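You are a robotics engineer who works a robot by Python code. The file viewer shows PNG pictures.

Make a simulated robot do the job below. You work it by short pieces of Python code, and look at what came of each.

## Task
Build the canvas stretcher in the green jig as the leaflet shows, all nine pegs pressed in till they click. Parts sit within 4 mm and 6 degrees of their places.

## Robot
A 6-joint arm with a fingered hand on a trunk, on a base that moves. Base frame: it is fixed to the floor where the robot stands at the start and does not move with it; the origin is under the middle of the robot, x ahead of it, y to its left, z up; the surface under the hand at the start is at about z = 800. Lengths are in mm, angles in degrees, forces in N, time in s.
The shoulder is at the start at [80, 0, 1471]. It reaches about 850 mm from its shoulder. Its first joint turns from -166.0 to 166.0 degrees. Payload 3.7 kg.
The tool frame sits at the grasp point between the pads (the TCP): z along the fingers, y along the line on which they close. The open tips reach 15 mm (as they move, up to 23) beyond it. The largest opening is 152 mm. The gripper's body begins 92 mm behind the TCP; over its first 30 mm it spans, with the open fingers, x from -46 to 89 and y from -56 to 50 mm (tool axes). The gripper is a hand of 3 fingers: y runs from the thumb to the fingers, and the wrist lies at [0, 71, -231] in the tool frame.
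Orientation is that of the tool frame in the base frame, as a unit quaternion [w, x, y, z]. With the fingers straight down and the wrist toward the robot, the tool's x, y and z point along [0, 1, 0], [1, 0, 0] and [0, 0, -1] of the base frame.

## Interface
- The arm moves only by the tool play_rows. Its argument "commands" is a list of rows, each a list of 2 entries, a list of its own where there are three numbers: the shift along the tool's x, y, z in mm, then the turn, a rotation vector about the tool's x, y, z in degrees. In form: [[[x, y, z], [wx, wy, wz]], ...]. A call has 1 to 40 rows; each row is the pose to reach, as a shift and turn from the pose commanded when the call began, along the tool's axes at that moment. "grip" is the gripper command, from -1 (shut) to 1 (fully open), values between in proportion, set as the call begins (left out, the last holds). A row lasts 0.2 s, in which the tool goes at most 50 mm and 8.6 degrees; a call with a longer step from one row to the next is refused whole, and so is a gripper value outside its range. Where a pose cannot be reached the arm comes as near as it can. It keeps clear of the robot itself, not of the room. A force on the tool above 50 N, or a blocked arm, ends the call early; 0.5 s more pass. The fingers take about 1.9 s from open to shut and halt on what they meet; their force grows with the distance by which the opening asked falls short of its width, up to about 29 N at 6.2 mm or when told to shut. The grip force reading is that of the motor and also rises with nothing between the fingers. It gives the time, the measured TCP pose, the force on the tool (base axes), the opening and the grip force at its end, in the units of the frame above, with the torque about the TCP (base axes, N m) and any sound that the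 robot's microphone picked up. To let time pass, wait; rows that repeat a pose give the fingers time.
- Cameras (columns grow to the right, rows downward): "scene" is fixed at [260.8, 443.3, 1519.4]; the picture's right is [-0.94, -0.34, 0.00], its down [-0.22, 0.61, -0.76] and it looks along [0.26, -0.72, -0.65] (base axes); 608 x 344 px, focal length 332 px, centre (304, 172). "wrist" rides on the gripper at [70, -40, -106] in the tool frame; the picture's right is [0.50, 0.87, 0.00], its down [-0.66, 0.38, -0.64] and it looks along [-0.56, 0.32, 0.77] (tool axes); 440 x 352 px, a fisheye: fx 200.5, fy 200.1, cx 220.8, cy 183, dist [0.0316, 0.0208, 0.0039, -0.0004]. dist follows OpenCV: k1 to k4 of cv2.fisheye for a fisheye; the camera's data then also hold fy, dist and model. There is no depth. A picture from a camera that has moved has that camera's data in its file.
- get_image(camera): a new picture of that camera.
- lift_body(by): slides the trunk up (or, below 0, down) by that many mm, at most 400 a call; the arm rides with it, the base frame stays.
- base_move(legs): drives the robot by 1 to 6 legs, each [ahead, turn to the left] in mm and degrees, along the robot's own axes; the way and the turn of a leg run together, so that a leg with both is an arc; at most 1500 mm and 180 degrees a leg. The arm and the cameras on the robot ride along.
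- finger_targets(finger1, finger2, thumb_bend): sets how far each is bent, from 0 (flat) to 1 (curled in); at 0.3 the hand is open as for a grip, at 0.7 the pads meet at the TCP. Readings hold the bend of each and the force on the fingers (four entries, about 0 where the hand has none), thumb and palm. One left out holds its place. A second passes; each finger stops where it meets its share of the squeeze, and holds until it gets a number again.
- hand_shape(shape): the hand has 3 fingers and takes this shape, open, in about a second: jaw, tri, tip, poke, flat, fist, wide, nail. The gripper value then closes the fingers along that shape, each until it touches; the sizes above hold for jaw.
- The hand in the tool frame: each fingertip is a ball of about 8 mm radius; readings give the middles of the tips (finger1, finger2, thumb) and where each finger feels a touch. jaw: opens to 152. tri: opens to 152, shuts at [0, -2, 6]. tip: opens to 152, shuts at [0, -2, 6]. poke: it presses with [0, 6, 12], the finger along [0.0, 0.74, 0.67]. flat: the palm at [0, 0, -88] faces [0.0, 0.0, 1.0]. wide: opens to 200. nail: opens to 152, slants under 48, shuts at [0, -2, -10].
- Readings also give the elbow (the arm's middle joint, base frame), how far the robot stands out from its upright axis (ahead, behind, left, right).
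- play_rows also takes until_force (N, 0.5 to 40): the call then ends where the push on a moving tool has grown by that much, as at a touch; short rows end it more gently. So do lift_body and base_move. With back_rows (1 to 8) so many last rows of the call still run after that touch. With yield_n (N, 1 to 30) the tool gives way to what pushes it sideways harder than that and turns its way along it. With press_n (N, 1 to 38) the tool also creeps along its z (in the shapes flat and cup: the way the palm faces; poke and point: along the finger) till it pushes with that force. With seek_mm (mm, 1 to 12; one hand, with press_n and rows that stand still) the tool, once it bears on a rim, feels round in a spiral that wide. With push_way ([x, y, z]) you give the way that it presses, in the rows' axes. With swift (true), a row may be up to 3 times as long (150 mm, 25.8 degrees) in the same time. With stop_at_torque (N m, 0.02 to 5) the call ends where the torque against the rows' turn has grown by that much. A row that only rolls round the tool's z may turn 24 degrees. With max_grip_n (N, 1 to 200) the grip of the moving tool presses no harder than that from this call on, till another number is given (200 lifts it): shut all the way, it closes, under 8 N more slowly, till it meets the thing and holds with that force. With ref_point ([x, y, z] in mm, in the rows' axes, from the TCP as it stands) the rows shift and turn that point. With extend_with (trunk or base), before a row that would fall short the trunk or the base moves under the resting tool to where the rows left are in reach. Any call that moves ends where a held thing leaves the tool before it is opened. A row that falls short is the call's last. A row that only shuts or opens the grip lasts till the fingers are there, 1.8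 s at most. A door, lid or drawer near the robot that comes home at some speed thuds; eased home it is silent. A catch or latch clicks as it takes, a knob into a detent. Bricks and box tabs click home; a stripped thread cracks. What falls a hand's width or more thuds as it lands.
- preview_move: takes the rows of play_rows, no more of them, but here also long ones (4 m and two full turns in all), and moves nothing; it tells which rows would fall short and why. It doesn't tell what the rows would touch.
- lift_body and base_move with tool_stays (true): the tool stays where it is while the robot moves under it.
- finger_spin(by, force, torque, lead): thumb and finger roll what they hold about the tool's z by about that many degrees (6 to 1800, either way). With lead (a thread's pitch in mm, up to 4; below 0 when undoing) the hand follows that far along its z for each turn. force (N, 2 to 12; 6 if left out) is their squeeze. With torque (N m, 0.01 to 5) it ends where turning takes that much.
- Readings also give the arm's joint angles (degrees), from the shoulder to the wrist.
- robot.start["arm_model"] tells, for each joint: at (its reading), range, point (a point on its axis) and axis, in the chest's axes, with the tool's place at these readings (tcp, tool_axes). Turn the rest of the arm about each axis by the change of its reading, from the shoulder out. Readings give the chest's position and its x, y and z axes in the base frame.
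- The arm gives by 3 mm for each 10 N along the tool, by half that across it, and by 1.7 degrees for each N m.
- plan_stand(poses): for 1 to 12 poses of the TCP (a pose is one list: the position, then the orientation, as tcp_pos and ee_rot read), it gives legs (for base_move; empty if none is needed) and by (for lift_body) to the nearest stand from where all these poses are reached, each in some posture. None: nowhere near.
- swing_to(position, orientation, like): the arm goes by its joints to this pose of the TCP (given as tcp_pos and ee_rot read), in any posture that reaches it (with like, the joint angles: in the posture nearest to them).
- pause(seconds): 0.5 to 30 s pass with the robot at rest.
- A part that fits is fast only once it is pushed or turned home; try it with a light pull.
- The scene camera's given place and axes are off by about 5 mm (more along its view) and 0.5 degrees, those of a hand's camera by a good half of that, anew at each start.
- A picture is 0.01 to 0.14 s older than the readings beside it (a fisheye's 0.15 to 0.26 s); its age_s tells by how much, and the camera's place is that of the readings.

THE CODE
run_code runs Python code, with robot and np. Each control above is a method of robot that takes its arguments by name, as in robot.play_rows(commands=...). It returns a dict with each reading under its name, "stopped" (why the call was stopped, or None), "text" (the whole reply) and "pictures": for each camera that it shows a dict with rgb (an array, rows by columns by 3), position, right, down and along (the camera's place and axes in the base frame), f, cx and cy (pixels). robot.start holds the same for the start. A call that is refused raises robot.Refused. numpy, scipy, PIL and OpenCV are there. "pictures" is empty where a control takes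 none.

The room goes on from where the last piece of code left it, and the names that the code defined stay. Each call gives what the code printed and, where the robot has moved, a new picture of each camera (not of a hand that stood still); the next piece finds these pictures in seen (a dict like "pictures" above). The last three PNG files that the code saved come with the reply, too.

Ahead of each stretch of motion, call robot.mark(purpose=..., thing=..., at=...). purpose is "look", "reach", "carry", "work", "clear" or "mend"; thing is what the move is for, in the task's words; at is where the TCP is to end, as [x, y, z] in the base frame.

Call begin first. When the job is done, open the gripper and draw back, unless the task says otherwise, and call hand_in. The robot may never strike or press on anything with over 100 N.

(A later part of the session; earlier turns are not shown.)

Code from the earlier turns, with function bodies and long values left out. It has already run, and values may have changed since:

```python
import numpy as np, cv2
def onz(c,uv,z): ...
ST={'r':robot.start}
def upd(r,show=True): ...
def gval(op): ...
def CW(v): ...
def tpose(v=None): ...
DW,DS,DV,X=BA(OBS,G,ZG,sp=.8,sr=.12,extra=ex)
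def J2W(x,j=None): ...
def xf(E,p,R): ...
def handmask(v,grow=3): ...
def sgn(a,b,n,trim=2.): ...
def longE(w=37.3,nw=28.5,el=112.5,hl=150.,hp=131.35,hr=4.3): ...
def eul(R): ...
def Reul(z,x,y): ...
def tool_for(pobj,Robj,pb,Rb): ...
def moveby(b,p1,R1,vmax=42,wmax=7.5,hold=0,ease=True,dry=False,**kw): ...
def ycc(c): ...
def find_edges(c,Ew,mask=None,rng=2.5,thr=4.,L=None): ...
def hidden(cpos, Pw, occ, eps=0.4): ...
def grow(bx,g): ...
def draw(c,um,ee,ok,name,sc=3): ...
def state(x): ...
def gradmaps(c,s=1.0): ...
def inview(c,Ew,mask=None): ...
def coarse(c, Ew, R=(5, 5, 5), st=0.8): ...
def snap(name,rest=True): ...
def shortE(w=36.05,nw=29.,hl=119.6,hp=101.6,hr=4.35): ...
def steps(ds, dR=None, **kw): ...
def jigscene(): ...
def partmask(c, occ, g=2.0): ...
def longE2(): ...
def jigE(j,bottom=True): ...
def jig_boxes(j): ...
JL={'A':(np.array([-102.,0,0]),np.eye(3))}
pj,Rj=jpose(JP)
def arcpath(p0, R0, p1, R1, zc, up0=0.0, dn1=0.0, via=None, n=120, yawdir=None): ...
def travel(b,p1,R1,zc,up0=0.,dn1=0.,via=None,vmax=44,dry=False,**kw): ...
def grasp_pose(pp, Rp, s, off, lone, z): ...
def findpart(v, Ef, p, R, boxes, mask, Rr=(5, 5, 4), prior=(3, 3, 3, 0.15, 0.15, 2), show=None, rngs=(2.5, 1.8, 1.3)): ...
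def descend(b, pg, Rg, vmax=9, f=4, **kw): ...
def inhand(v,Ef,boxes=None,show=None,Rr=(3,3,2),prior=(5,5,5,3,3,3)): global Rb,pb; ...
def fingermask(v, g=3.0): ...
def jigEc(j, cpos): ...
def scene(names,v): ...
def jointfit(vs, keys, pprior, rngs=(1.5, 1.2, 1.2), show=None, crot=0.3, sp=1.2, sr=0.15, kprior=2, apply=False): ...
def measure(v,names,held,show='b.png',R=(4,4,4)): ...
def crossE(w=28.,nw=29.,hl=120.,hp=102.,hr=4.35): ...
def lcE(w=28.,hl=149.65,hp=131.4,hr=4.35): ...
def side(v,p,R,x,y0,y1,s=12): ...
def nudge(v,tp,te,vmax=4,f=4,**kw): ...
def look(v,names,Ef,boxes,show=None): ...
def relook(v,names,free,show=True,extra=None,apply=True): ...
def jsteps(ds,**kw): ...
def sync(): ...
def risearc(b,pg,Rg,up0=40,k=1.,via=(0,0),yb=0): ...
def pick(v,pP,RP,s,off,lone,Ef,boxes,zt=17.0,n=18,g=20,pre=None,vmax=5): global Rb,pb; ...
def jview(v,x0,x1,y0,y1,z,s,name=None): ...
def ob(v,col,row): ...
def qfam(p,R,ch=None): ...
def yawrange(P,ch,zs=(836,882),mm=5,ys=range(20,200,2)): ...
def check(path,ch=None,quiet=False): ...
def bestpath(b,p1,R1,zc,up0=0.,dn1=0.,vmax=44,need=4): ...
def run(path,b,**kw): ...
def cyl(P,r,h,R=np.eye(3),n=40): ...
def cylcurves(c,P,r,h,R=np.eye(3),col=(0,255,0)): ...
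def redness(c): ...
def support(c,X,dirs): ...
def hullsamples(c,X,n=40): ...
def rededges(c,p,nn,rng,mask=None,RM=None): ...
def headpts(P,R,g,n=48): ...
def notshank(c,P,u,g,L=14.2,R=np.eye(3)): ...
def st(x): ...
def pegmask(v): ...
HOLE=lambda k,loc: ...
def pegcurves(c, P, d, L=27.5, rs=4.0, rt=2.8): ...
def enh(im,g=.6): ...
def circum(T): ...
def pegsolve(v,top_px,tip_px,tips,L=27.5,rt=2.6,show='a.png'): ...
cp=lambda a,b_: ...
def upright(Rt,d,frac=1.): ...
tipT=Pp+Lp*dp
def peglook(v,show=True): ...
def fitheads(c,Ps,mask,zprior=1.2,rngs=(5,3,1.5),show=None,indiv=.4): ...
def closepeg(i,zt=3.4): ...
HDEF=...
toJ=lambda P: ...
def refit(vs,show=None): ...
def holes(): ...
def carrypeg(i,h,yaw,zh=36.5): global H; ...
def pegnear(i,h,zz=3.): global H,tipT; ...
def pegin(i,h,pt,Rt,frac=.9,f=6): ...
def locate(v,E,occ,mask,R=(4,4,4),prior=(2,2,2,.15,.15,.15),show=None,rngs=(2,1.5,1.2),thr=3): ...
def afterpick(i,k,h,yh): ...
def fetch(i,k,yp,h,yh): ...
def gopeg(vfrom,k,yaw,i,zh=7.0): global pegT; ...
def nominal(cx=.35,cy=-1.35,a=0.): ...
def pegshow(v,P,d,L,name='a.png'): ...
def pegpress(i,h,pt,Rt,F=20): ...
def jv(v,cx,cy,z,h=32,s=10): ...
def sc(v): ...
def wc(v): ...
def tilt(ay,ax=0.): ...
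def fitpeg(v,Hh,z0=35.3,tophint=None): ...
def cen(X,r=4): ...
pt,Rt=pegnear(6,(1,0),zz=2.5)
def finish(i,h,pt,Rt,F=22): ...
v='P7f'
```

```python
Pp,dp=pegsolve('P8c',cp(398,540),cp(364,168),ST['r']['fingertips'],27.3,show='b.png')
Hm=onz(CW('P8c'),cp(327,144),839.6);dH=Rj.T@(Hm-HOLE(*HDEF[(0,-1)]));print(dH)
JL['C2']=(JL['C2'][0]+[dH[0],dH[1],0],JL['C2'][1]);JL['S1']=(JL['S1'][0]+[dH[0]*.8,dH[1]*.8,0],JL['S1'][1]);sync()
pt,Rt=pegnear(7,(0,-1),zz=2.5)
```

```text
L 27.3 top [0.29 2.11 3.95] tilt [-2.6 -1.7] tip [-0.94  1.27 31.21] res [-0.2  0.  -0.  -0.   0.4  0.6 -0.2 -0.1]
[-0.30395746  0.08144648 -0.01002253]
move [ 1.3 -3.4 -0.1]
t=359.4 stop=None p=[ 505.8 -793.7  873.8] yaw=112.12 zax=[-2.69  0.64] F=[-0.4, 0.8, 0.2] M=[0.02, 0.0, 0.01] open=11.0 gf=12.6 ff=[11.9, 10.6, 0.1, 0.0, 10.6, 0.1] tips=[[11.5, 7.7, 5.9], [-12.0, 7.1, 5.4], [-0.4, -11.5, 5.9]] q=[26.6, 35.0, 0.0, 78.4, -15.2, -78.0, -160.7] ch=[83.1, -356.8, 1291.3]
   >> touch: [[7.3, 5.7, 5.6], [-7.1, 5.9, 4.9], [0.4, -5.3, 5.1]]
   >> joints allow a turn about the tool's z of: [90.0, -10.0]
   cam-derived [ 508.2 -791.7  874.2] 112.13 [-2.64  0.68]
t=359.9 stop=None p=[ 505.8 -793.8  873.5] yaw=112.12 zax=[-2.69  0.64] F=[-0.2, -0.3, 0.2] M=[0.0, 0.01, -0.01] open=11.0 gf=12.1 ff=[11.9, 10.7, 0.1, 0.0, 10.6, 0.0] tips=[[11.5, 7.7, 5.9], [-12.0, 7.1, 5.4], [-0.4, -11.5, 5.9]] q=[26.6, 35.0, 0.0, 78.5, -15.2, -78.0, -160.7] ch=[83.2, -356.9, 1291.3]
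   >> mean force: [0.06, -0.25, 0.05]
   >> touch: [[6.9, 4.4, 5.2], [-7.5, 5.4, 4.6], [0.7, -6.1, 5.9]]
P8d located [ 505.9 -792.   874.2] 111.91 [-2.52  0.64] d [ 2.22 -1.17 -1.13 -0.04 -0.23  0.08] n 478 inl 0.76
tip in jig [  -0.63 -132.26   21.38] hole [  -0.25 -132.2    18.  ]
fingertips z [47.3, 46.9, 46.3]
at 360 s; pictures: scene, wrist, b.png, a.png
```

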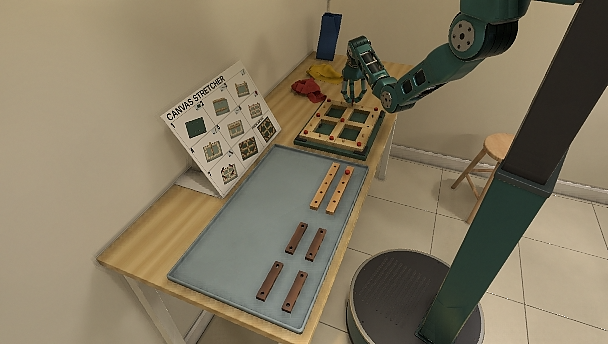

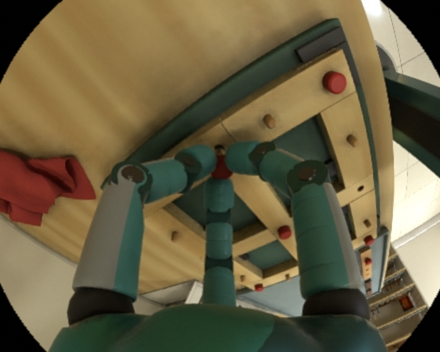

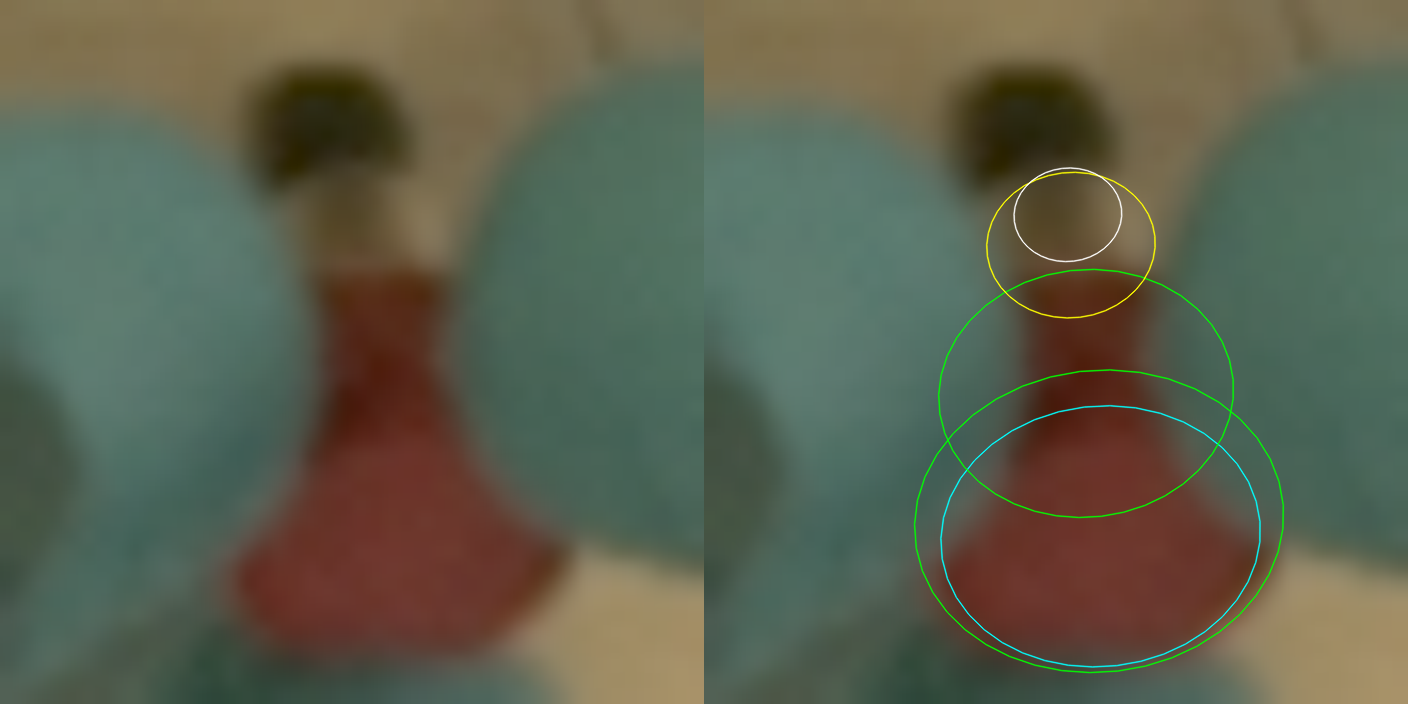

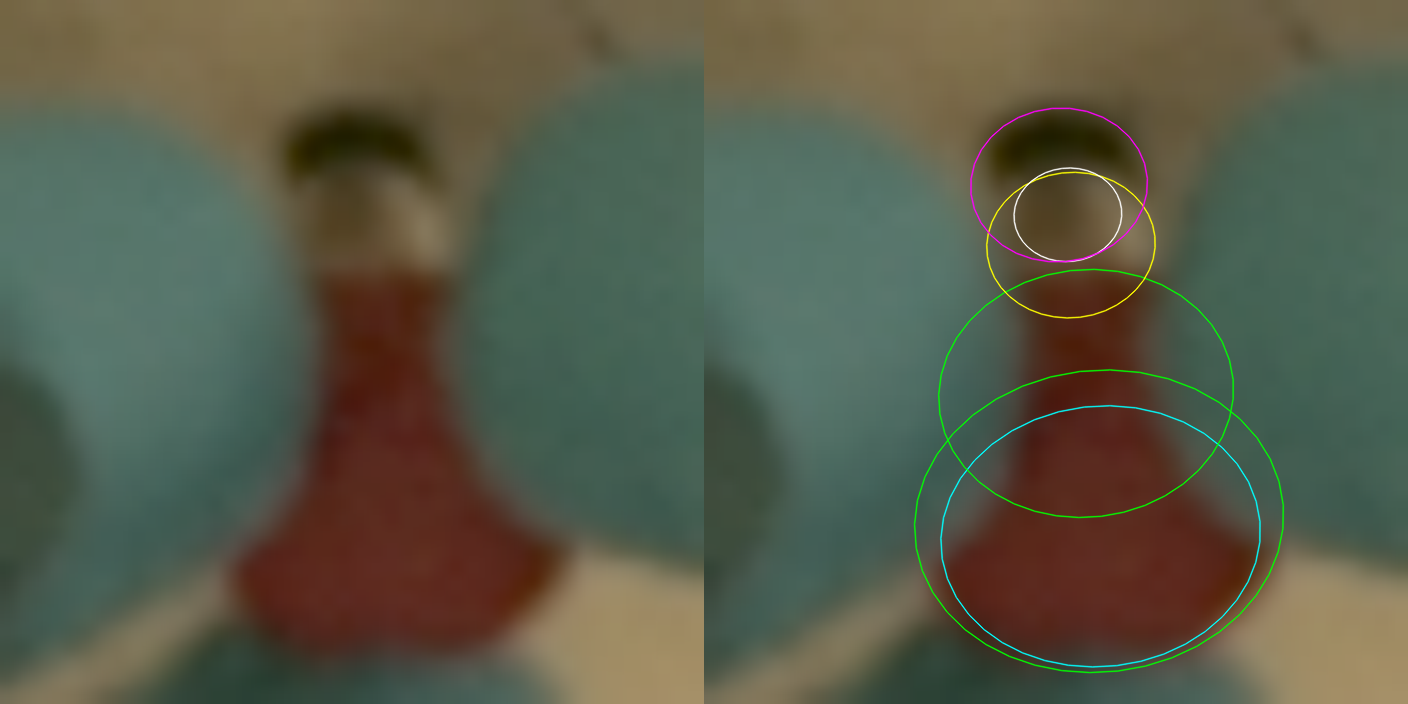

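```python
finish(7,(0,-1),pt,Rt,F=20)
```

```text
t=362.2 stop=None p=[ 506.7 -792.9  858.4] yaw=112.12 zax=[-2.56  0.55] F=[-0.5, 0.1, 3.2] M=[0.01, 0.01, 0.01] open=10.2 gf=12.1 ff=[12.5, 10.9, 0.0, 0.0, 10.2, 0.1] tips=[[12.2, 7.8, 5.5], [-12.0, 7.1, 5.4], [-0.4, -11.5, 5.9]] q=[26.6, 34.5, 0.0, 75.9, -15.4, -75.1, -159.9] ch=[83.8, -357.3, 1292.7]
   >> touch: [[7.0, 5.3, 4.7], [-6.9, 6.5, 4.3], [-0.3, -5.5, 6.0]]
   >> joints allow a turn about the tool's z of: [80.0, -10.0]
   cam-derived [ 507.9 -792.4  858.7] 112.05 [-2.53  0.58]
t=362.7 stop=None p=[ 506.7 -793.   858.4] yaw=112.12 zax=[-2.56  0.55] F=[-0.4, 0.6, 4.2] M=[0.03, 0.04, 0.03] open=10.2 gf=11.8 ff=[12.5, 10.9, 0.2, 0.0, 10.2, 0.0] tips=[[12.2, 7.8, 5.5], [-12.0, 7.1, 5.4], [-0.4, -11.5, 5.9]] q=[26.6, 34.5, 0.0, 75.9, -15.4, -75.0, -159.9] ch=[83.8, -357.4, 1292.7]
   >> mean force: [-0.14, 0.47, 3.88]
   >> touch: [[6.9, 5.7, 4.9], [-7.3, 5.8, 4.5], [-0.9, -4.7, 5.6]]
P8e located [ 506.7 -792.3  859.3] 111.87 [-2.43  0.62] d [ 1.47 -0.33 -0.92 -0.1  -0.16  0.09] n 469 inl 0.72
tip in jig [   0.25 -132.56    6.56] hole [  -0.25 -132.2    18.  ]
fingertips z [32.9, 32.1, 31.5]
t=367.1 stop=None p=[ 505.2 -790.5  863.3] yaw=112.01 zax=[ 0.11 -0.56] F=[-1.8, 3.2, 19.9] M=[0.06, -0.01, 0.04] open=0.0 gf=4.3 ff=[9.8, 13.8, 0.0, 0.0, 13.4, 0.0] tips=[[8.2, 4.0, 7.2], [-7.9, 5.1, 7.7], [0.1, -5.0, 7.3]] q=[27.2, 32.7, 0.0, 79.6, -14.1, -74.4, -159.8] ch=[81.5, -355.3, 1292.3]
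   >> touch: [[4.7, 3.0, 13.1], [-7.2, 2.6, 14.4], [0.4, -5.1, 12.7]]
   >> joints allow a turn about the tool's z of: [90.0, -10.0]
   >> heard: snap
P8f located [ 504.9 -790.2  864.5] 111.96 [ 0.24 -0.54] d [ 1.01  0.65 -0.51  0.14 -0.34 -0.01] n 480 inl 0.76
heard snap tcp in jig [  -0.67 -132.34   42.92] force [-1.43, 3.24, 19.29]
at 368 s; pictures: scene, wrist, a.png
```

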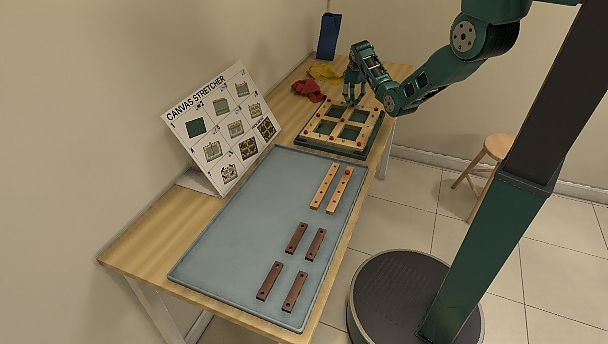

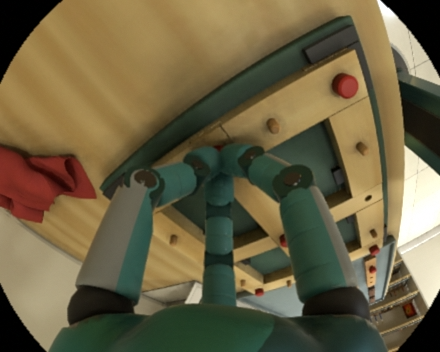

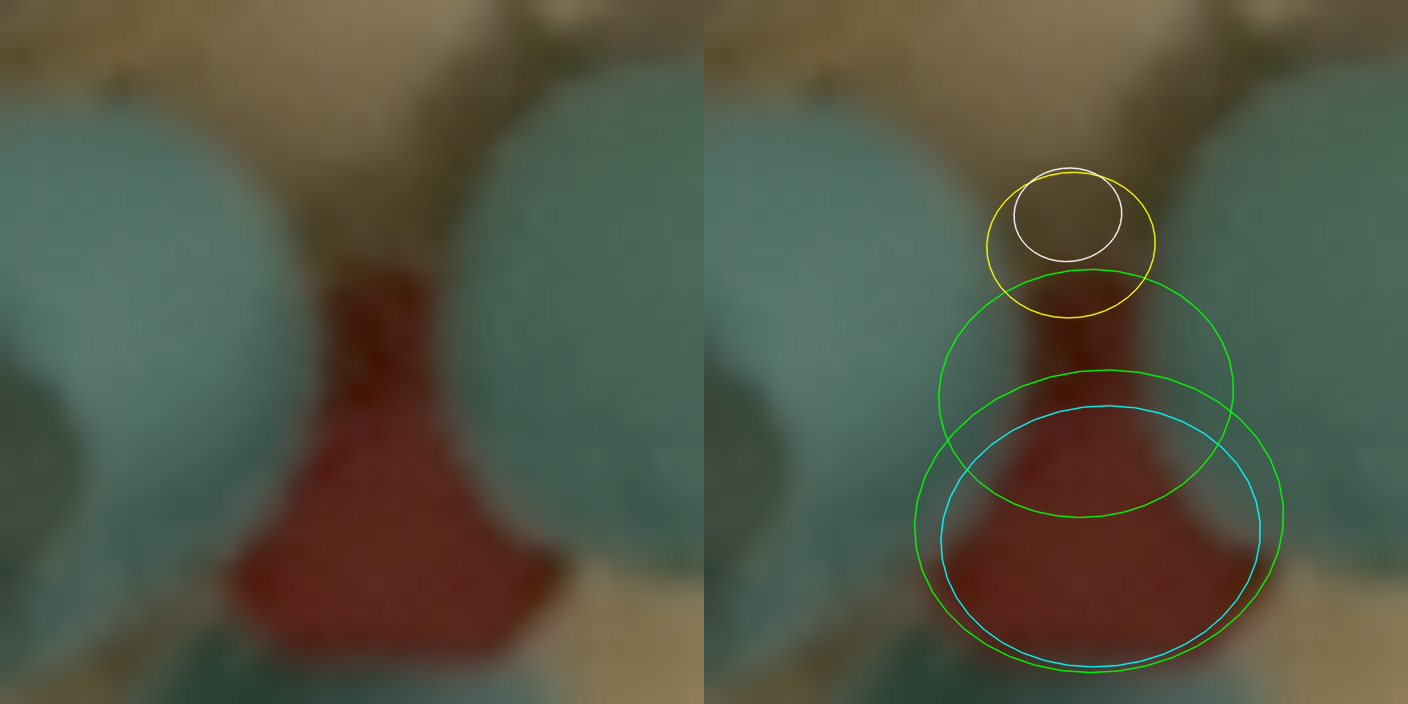

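```python
robot.mark(purpose='clear',thing='eighth red peg',at=[float(x) for x in J2W([0,-132,54])])
r=upd(robot.play_rows(commands=[[[0,0,-12],[0,0,0]],[[0,0,-23],[0,0,0]]],grip=gval(7)))
v='P8f';snap(v,rest=False);DV[v]=np.zeros(6);print(toJ(tpose(v)[0]))
nominal(.5,-.6)
fetch(8,'n4',140,(-1,0),110)
```

```text
t=368.6 stop=None p=[ 504.4 -790.6  872.7] yaw=112.26 zax=[-0.47  0.02] F=[0.3, -0.2, -0.8] M=[-0.01, 0.01, -0.04] open=6.6 gf=0.1 ff=[0.0, 0.1, 0.0, 0.0, 0.1, 0.0] tips=[[10.0, 6.2, 6.0], [-10.1, 6.2, 6.2], [0.2, -10.5, 6.2]] q=[27.1, 33.0, 0.0, 81.8, -14.0, -77.5, -160.6] ch=[83.3, -357.0, 1293.1]
   >> joints allow a turn about the tool's z of: [100.0, -10.0]
[  -0.44912307 -130.7263306    52.6323615 ]
rows 13 margin 7.1 reach 496.7 bulge 0
t=372.1 stop=None p=[ 419.7 -378.5  841. ] yaw=139.80 zax=[-0.01 -0.26] F=[0.3, -0.6, -1.0] M=[0.02, 0.0, 0.0] open=30.5 gf=0.2 ff=[0.0, 0.0, 0.0, 0.1, 0.0, 0.0] tips=[[20.6, 12.1, 6.4], [-19.7, 12.2, 5.4], [0.6, -23.8, 6.3]] q=[-33.8, -9.3, 0.0, 134.6, -32.0, -97.8, -138.1] ch=[83.1, -356.8, 1293.2]
   >> mean force: [-0.4, 0.18, -0.13]
shift [ 0.94 -0.11  0.32] each [ 0. -0.] n [40] rms 0.54
['n4'] peg top in tool [0.19 1.83 8.35]
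t=373.9 stop=None p=[ 418.6 -378.4  837.2] yaw=139.80 zax=[-0.01 -0.26] F=[0.3, -0.3, -0.2] M=[-0.01, -0.03, 0.0] open=10.9 gf=8.8 ff=[7.9, 8.5, 0.0, 0.0, 7.6, 0.0] tips=[[13.3, 6.6, 5.7], [-11.1, 5.3, 5.2], [0.6, -12.3, 6.4]] q=[-34.0, -9.9, 0.0, 134.1, -32.0, -97.1, -137.4] ch=[83.2, -356.7, 1293.2]
   >> mean force: [0.13, -0.02, -0.04]
   >> touch: [[8.2, 3.7, 5.1], [-6.3, 4.6, 6.1], [0.8, -6.7, 6.1]]
rows 10 margin 4.1 reach 358.1 bulge -5
t=376.2 stop=None p=[ 406.6 -653.7  875.3] yaw=110.15 zax=[0.11 0.02] F=[-0.2, 0.3, -0.1] M=[0.0, -0.01, -0.02] open=11.7 gf=12.1 ff=[9.9, 10.5, 0.0, 0.0, 10.3, 0.0] tips=[[13.3, 7.0, 5.2], [-11.1, 5.3, 5.2], [0.6, -12.3, 6.4]] q=[22.8, 8.0, 0.0, 123.3, -17.3, -94.3, -159.6] ch=[83.0, -356.6, 1293.2]
   >> touch: [[8.3, 3.5, 4.5], [-5.8, 3.8, 6.3], [-0.2, -6.8, 5.7]]
   >> joints allow a turn about the tool's z of: [50.0, -10.0]
t=376.7 stop=None p=[ 406.7 -653.7  875.2] yaw=110.15 zax=[ 0.29 -0.3 ] F=[0.2, 0.5, -0.4] M=[-0.02, 0.01, 0.04] open=11.7 gf=12.0 ff=[9.9, 10.5, 0.1, 0.1, 10.2, 0.0] tips=[[13.3, 7.0, 5.2], [-11.1, 5.3, 5.2], [0.6, -12.3, 6.4]] q=[22.7, 7.9, 0.0, 123.4, -17.4, -94.2, -159.5] ch=[83.1, -356.7, 1293.2]
   >> mean force: [-0.21, -0.04, 0.1]
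   >> touch: [[8.6, 4.5, 4.8], [-6.3, 4.1, 6.1], [-0.5, -7.0, 6.6]]
P9c located [ 407.3 -653.4  877.7] 110.03 [ 0.08 -0.38] d [ 0.87  1.63 -1.61  0.25 -0.09  0.08] n 484 inl 0.70
cost 133.1 {} common rot [ 0.16 -0.14  0.07]
  P9c [ 1.29  1.54 -0.83  0.26 -0.24  0.12]
  A [-101.47   -0.72    0.  ] [-0.06 -0.   -0.  ]
  B [101.58  -0.3   -0.  ] [ 0.36 -0.   -0.  ]
  S1 [  -0.18 -131.8    -0.  ] [-90.25   0.     0.  ]
  S2 [ -0.47 130.37   0.  ] [-90.05  -0.     0.  ]
  C1 [-0.29 -0.61  0.  ] [-89.86  -0.     0.  ]
  C2 [0.23 0.12 0.  ] [-0.11 -0.   -0.  ]
(0, 0) [0.2 0.1] lower-upper [-0.5 -0.7] done
(0, 1) [  0.5 131.5] lower-upper [-1.  -1.2] done
(0, -1) [  -0.  -131.3] lower-upper [-0.2 -0.5] done
(1, 0) [101.7  -0.4] lower-upper [-0.1  0.1] done
(-1, 0) [-102.3   -0.9] lower-upper [0.8 0.1] 
(1, 1) [101.3 130.3] lower-upper [-0.6  0.8] done
(-1, 1) [-102.3  130.5] lower-upper [0.9 0.2] done
(1, -1) [ 101.6 -132.2] lower-upper [0.8 0.5] done
(-1, -1) [-102.  -131.4] lower-upper [ 0.4 -0.8] done
at 377 s; pictures: scene, wrist, b.png, a.png
```

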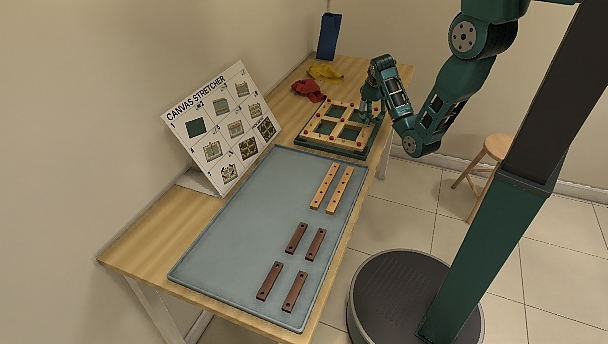

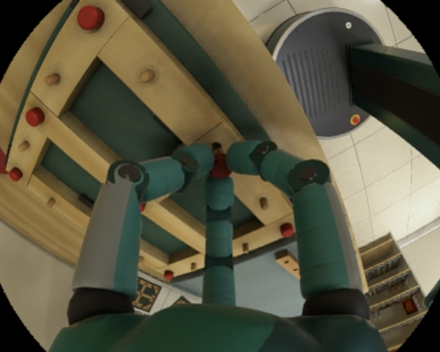

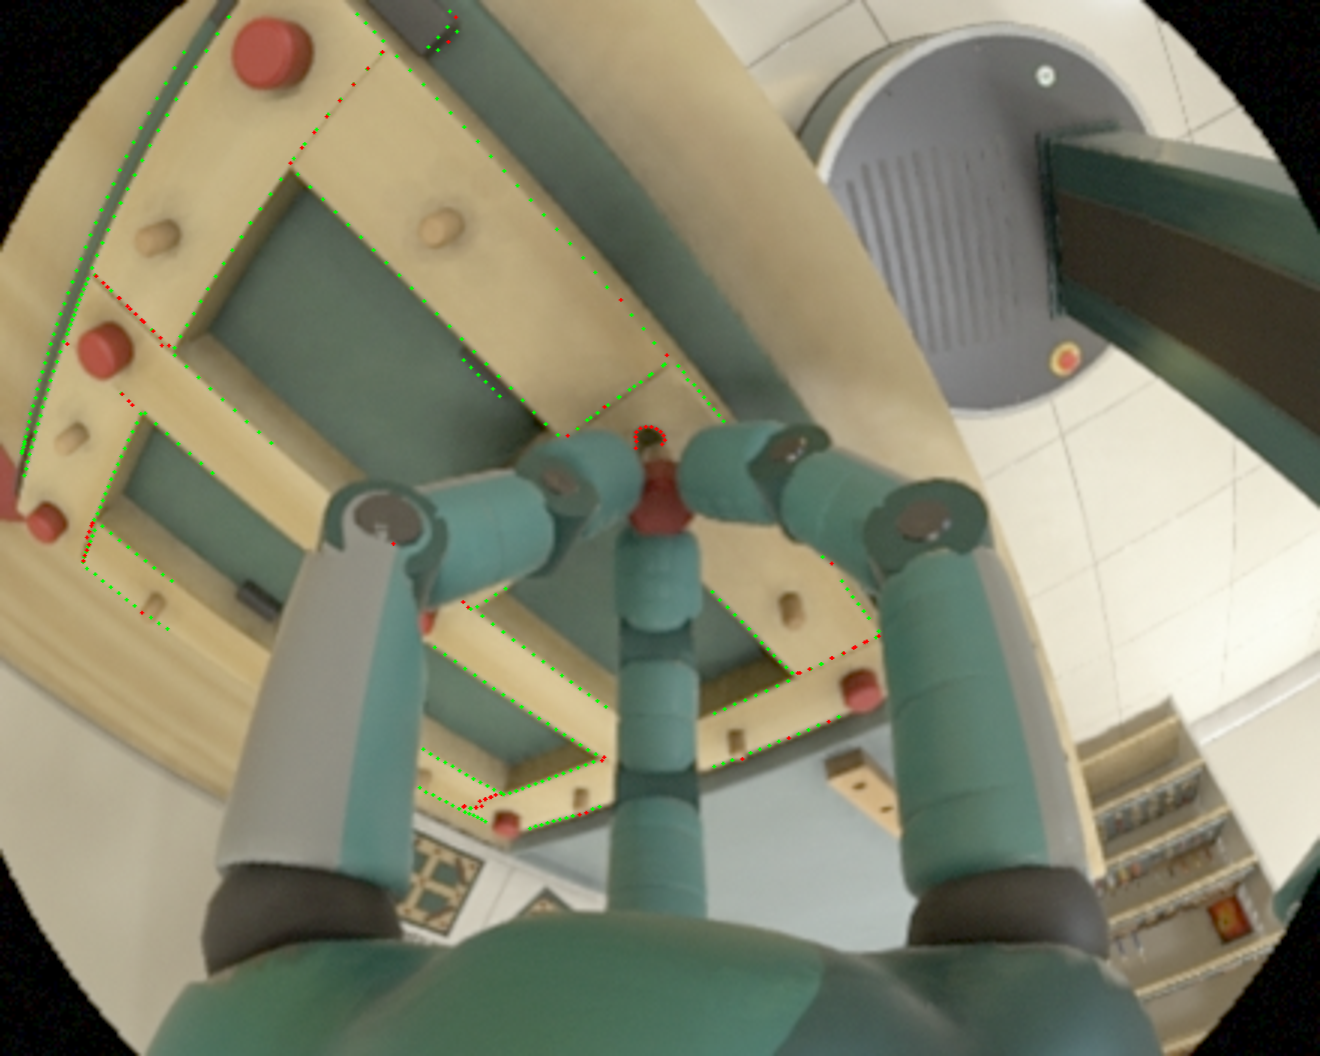

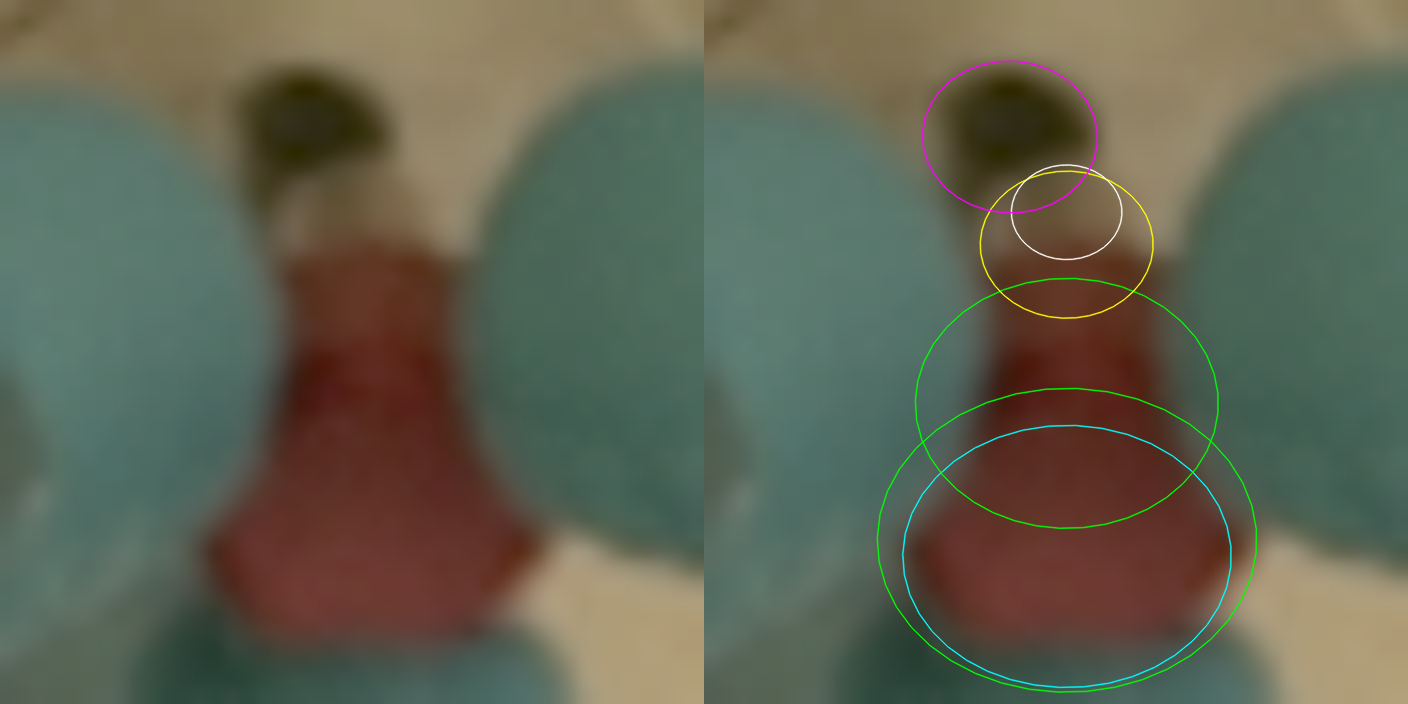

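```python
Pp,dp=pegsolve('P9c',cp(374,512),cp(358,158),ST['r']['fingertips'],27.3,show='b.png')
JL['C1']=(JL['C1'][0]+[.2,.15,0],JL['C1'][1]);sync()
pt,Rt=pegnear(8,(-1,0),zz=2.5)
```

```text
L 27.3 top [1.29 0.48 3.62] tilt [-3.7  0.4] tip [-0.47  0.68 30.87] res [ 0.2 -0.   0.  -0.  -0.4 -0.7 -0.2  0. ]
move [ 3.1 -1.2 -4.1]
t=377.8 stop=None p=[ 410.2 -656.   870.9] yaw=109.82 zax=[-2.89 -1.43] F=[-0.2, 0.1, 0.4] M=[0.0, -0.03, 0.02] open=11.7 gf=12.2 ff=[9.9, 10.5, 0.1, 0.0, 10.3, 0.0] tips=[[13.3, 7.0, 5.2], [-11.1, 5.3, 5.2], [0.6, -12.3, 6.4]] q=[20.3, 9.0, 0.0, 120.6, -21.4, -94.1, -159.3] ch=[83.3, -356.8, 1293.2]
   >> touch: [[8.7, 4.6, 5.7], [-6.9, 3.7, 5.8], [0.2, -6.7, 5.6]]
   >> joints allow a turn about the tool's z of: [50.0, -10.0]
   cam-derived [ 412.  -654.1  872.2] 109.82 [-2.94 -1.3 ]
t=378.3 stop=None p=[ 410.1 -656.   870.9] yaw=109.82 zax=[-2.89 -1.43] F=[0.1, 0.0, 0.6] M=[0.02, -0.03, -0.03] open=11.7 gf=12.0 ff=[9.9, 10.5, 0.1, 0.0, 10.3, 0.0] tips=[[13.3, 7.0, 5.2], [-11.1, 5.3, 5.2], [0.6, -12.3, 6.4]] q=[20.3, 9.0, 0.0, 120.6, -21.3, -94.1, -159.3] ch=[83.1, -356.8, 1293.2]
   >> mean force: [-0.13, 0.31, -0.54]
   >> touch: [[7.9, 4.0, 5.7], [-6.5, 4.2, 5.4], [0.0, -7.5, 5.7]]
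P9d located [ 411.1 -654.8  872.6] 109.62 [-2.95 -1.6 ] d [ 0.83 -0.05 -0.85  0.24 -0.27  0.05] n 506 inl 0.80
tip in jig [-101.55   -1.22   20.09] hole [-102.09   -0.71   18.  ]
fingertips z [46.5, 45.1, 44.7]
at 378 s; pictures: scene, wrist, b.png, a.png
```

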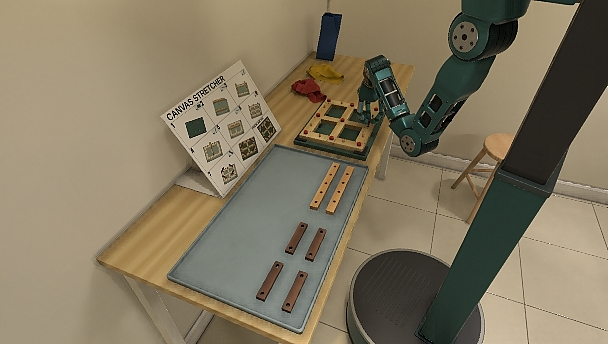

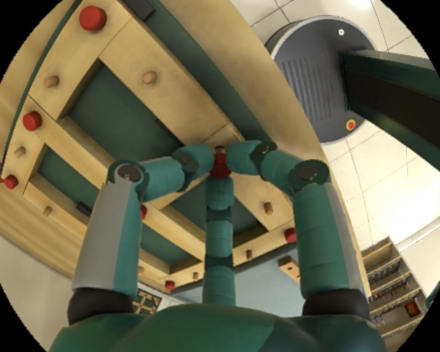

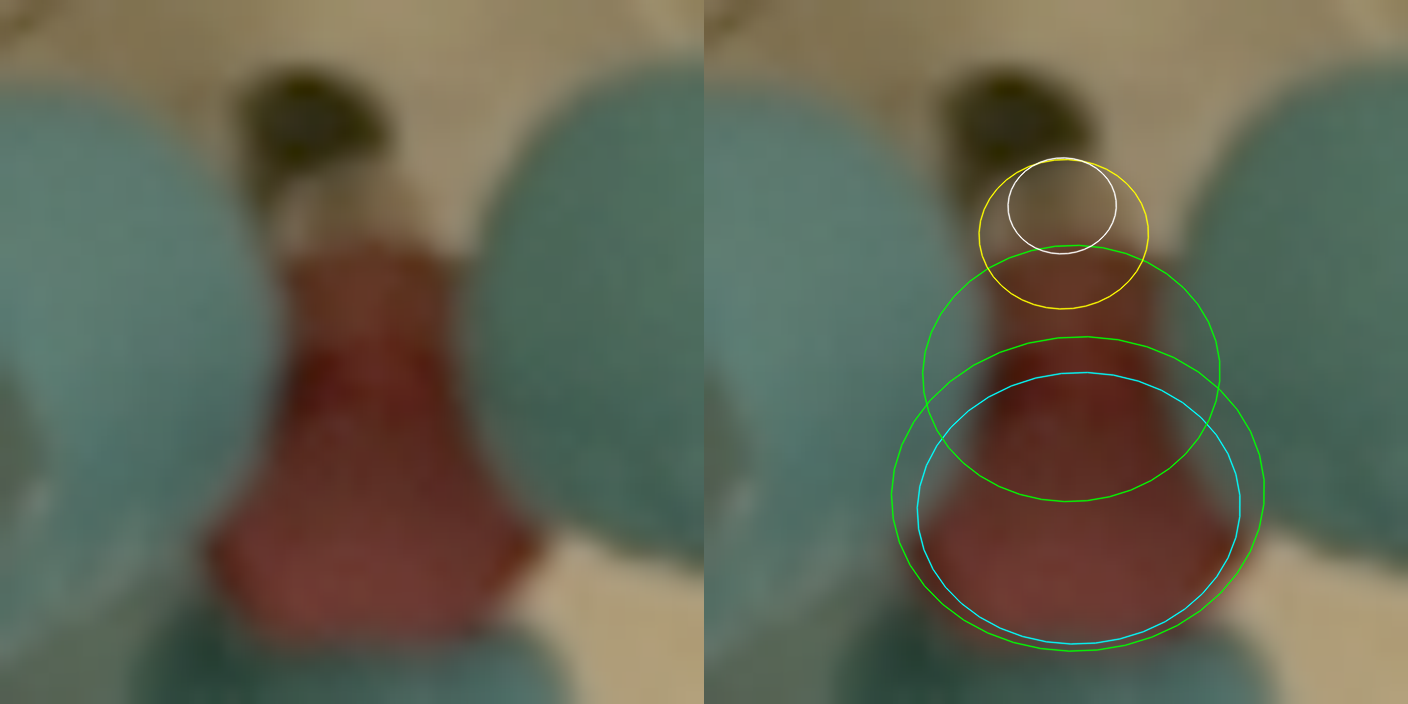

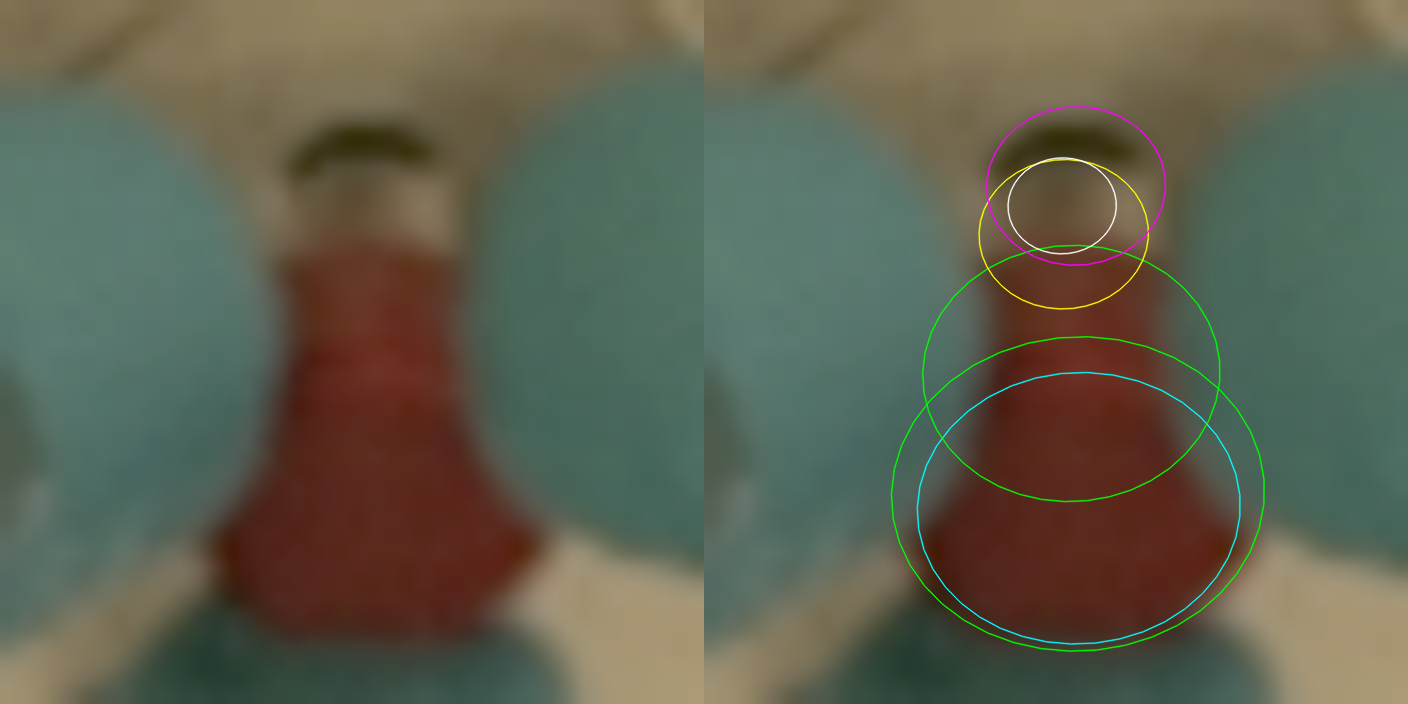

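```python
JL['C1']=(JL['C1'][0]+[.6,.15,0],JL['C1'][1]);sync();H=HOLE(*HDEF[(-1,0)])
finish(8,(-1,0),pt,Rt,F=20)
```

```text
t=380.6 stop=None p=[ 410.9 -655.4  856.2] yaw=109.71 zax=[-2.78 -1.41] F=[-1.3, 0.0, 4.6] M=[-0.01, -0.04, -0.04] open=12.0 gf=12.1 ff=[11.3, 12.2, 0.1, 0.0, 11.0, 0.0] tips=[[13.3, 7.0, 5.2], [-11.1, 5.3, 5.2], [0.6, -12.3, 6.4]] q=[20.1, 7.6, 0.0, 118.7, -21.4, -91.0, -157.9] ch=[83.5, -357.6, 1293.1]
   >> touch: [[8.2, 4.3, 5.1], [-6.2, 4.1, 6.2], [0.1, -6.9, 5.7]]
   >> joints allow a turn about the tool's z of: [50.0, -10.0]
   cam-derived [ 412.7 -653.9  858.5] 109.67 [-2.71 -1.36]
t=381.1 stop=None p=[ 411.  -655.4  856.1] yaw=109.71 zax=[-2.78 -1.41] F=[-0.1, 0.1, 5.2] M=[0.02, 0.01, -0.01] open=11.9 gf=11.2 ff=[11.2, 11.9, 0.0, 0.1, 10.9, 0.0] tips=[[13.3, 7.0, 5.2], [-11.1, 5.3, 5.2], [0.6, -12.3, 6.4]] q=[20.1, 7.6, 0.0, 118.7, -21.4, -91.0, -157.9] ch=[83.5, -357.6, 1293.1]
   >> mean force: [-0.13, 0.76, 5.01]
   >> touch: [[7.1, 3.8, 4.9], [-5.9, 3.7, 5.5], [-0.4, -7.5, 5.8]]
P9e located [ 412.  -653.8  858.2] 109.6 [-2.98 -1.7 ] d [ 0.73  0.52  0.01  0.44 -0.07  0.06] n 412 inl 0.78
tip in jig [-100.74   -0.25    5.73] hole [-101.49   -0.56   18.  ]
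fingertips z [32.1, 30.7, 30.3]
t=386.7 stop=stopped in row 8: the force on the tool changed by as much as was asked; the commanded pose now lies on the row's line, as far along as the tool got p=[ 410.5 -655.1  863.6] yaw=109.81 zax=[0.01 0.58] F=[-0.5, -1.4, 4.2] M=[-0.02, 0.02, -0.05] open=0.1 gf=5.7 ff=[0.0, 0.1, 0.1, 0.1, 0.0, 0.1] tips=[[7.2, 4.5, 7.3], [-5.6, 4.6, 5.2], [0.0, -7.4, 5.5]] q=[22.8, 7.7, 0.0, 120.9, -17.2, -92.3, -158.5] ch=[81.6, -356.2, 1291.6]
   >> joints allow a turn about the tool's z of: [50.0, -10.0]
   >> heard: snap
   >> stopped in row 8: the force on the tool changed by as much as was asked; the commanded pose now lies on the row's line, as far along as the tool got
P9f located [ 409.3 -653.6  865.9] 109.54 [-0.11  0.18] d [ 1.61  2.6  -1.43  0.31 -0.31  0.14] n 419 inl 0.80
heard snap tcp in jig [-102.04   -0.02   44.27] force [-1.68, -0.66, 4.77]
at 387 s; pictures: scene, wrist, a.png
```

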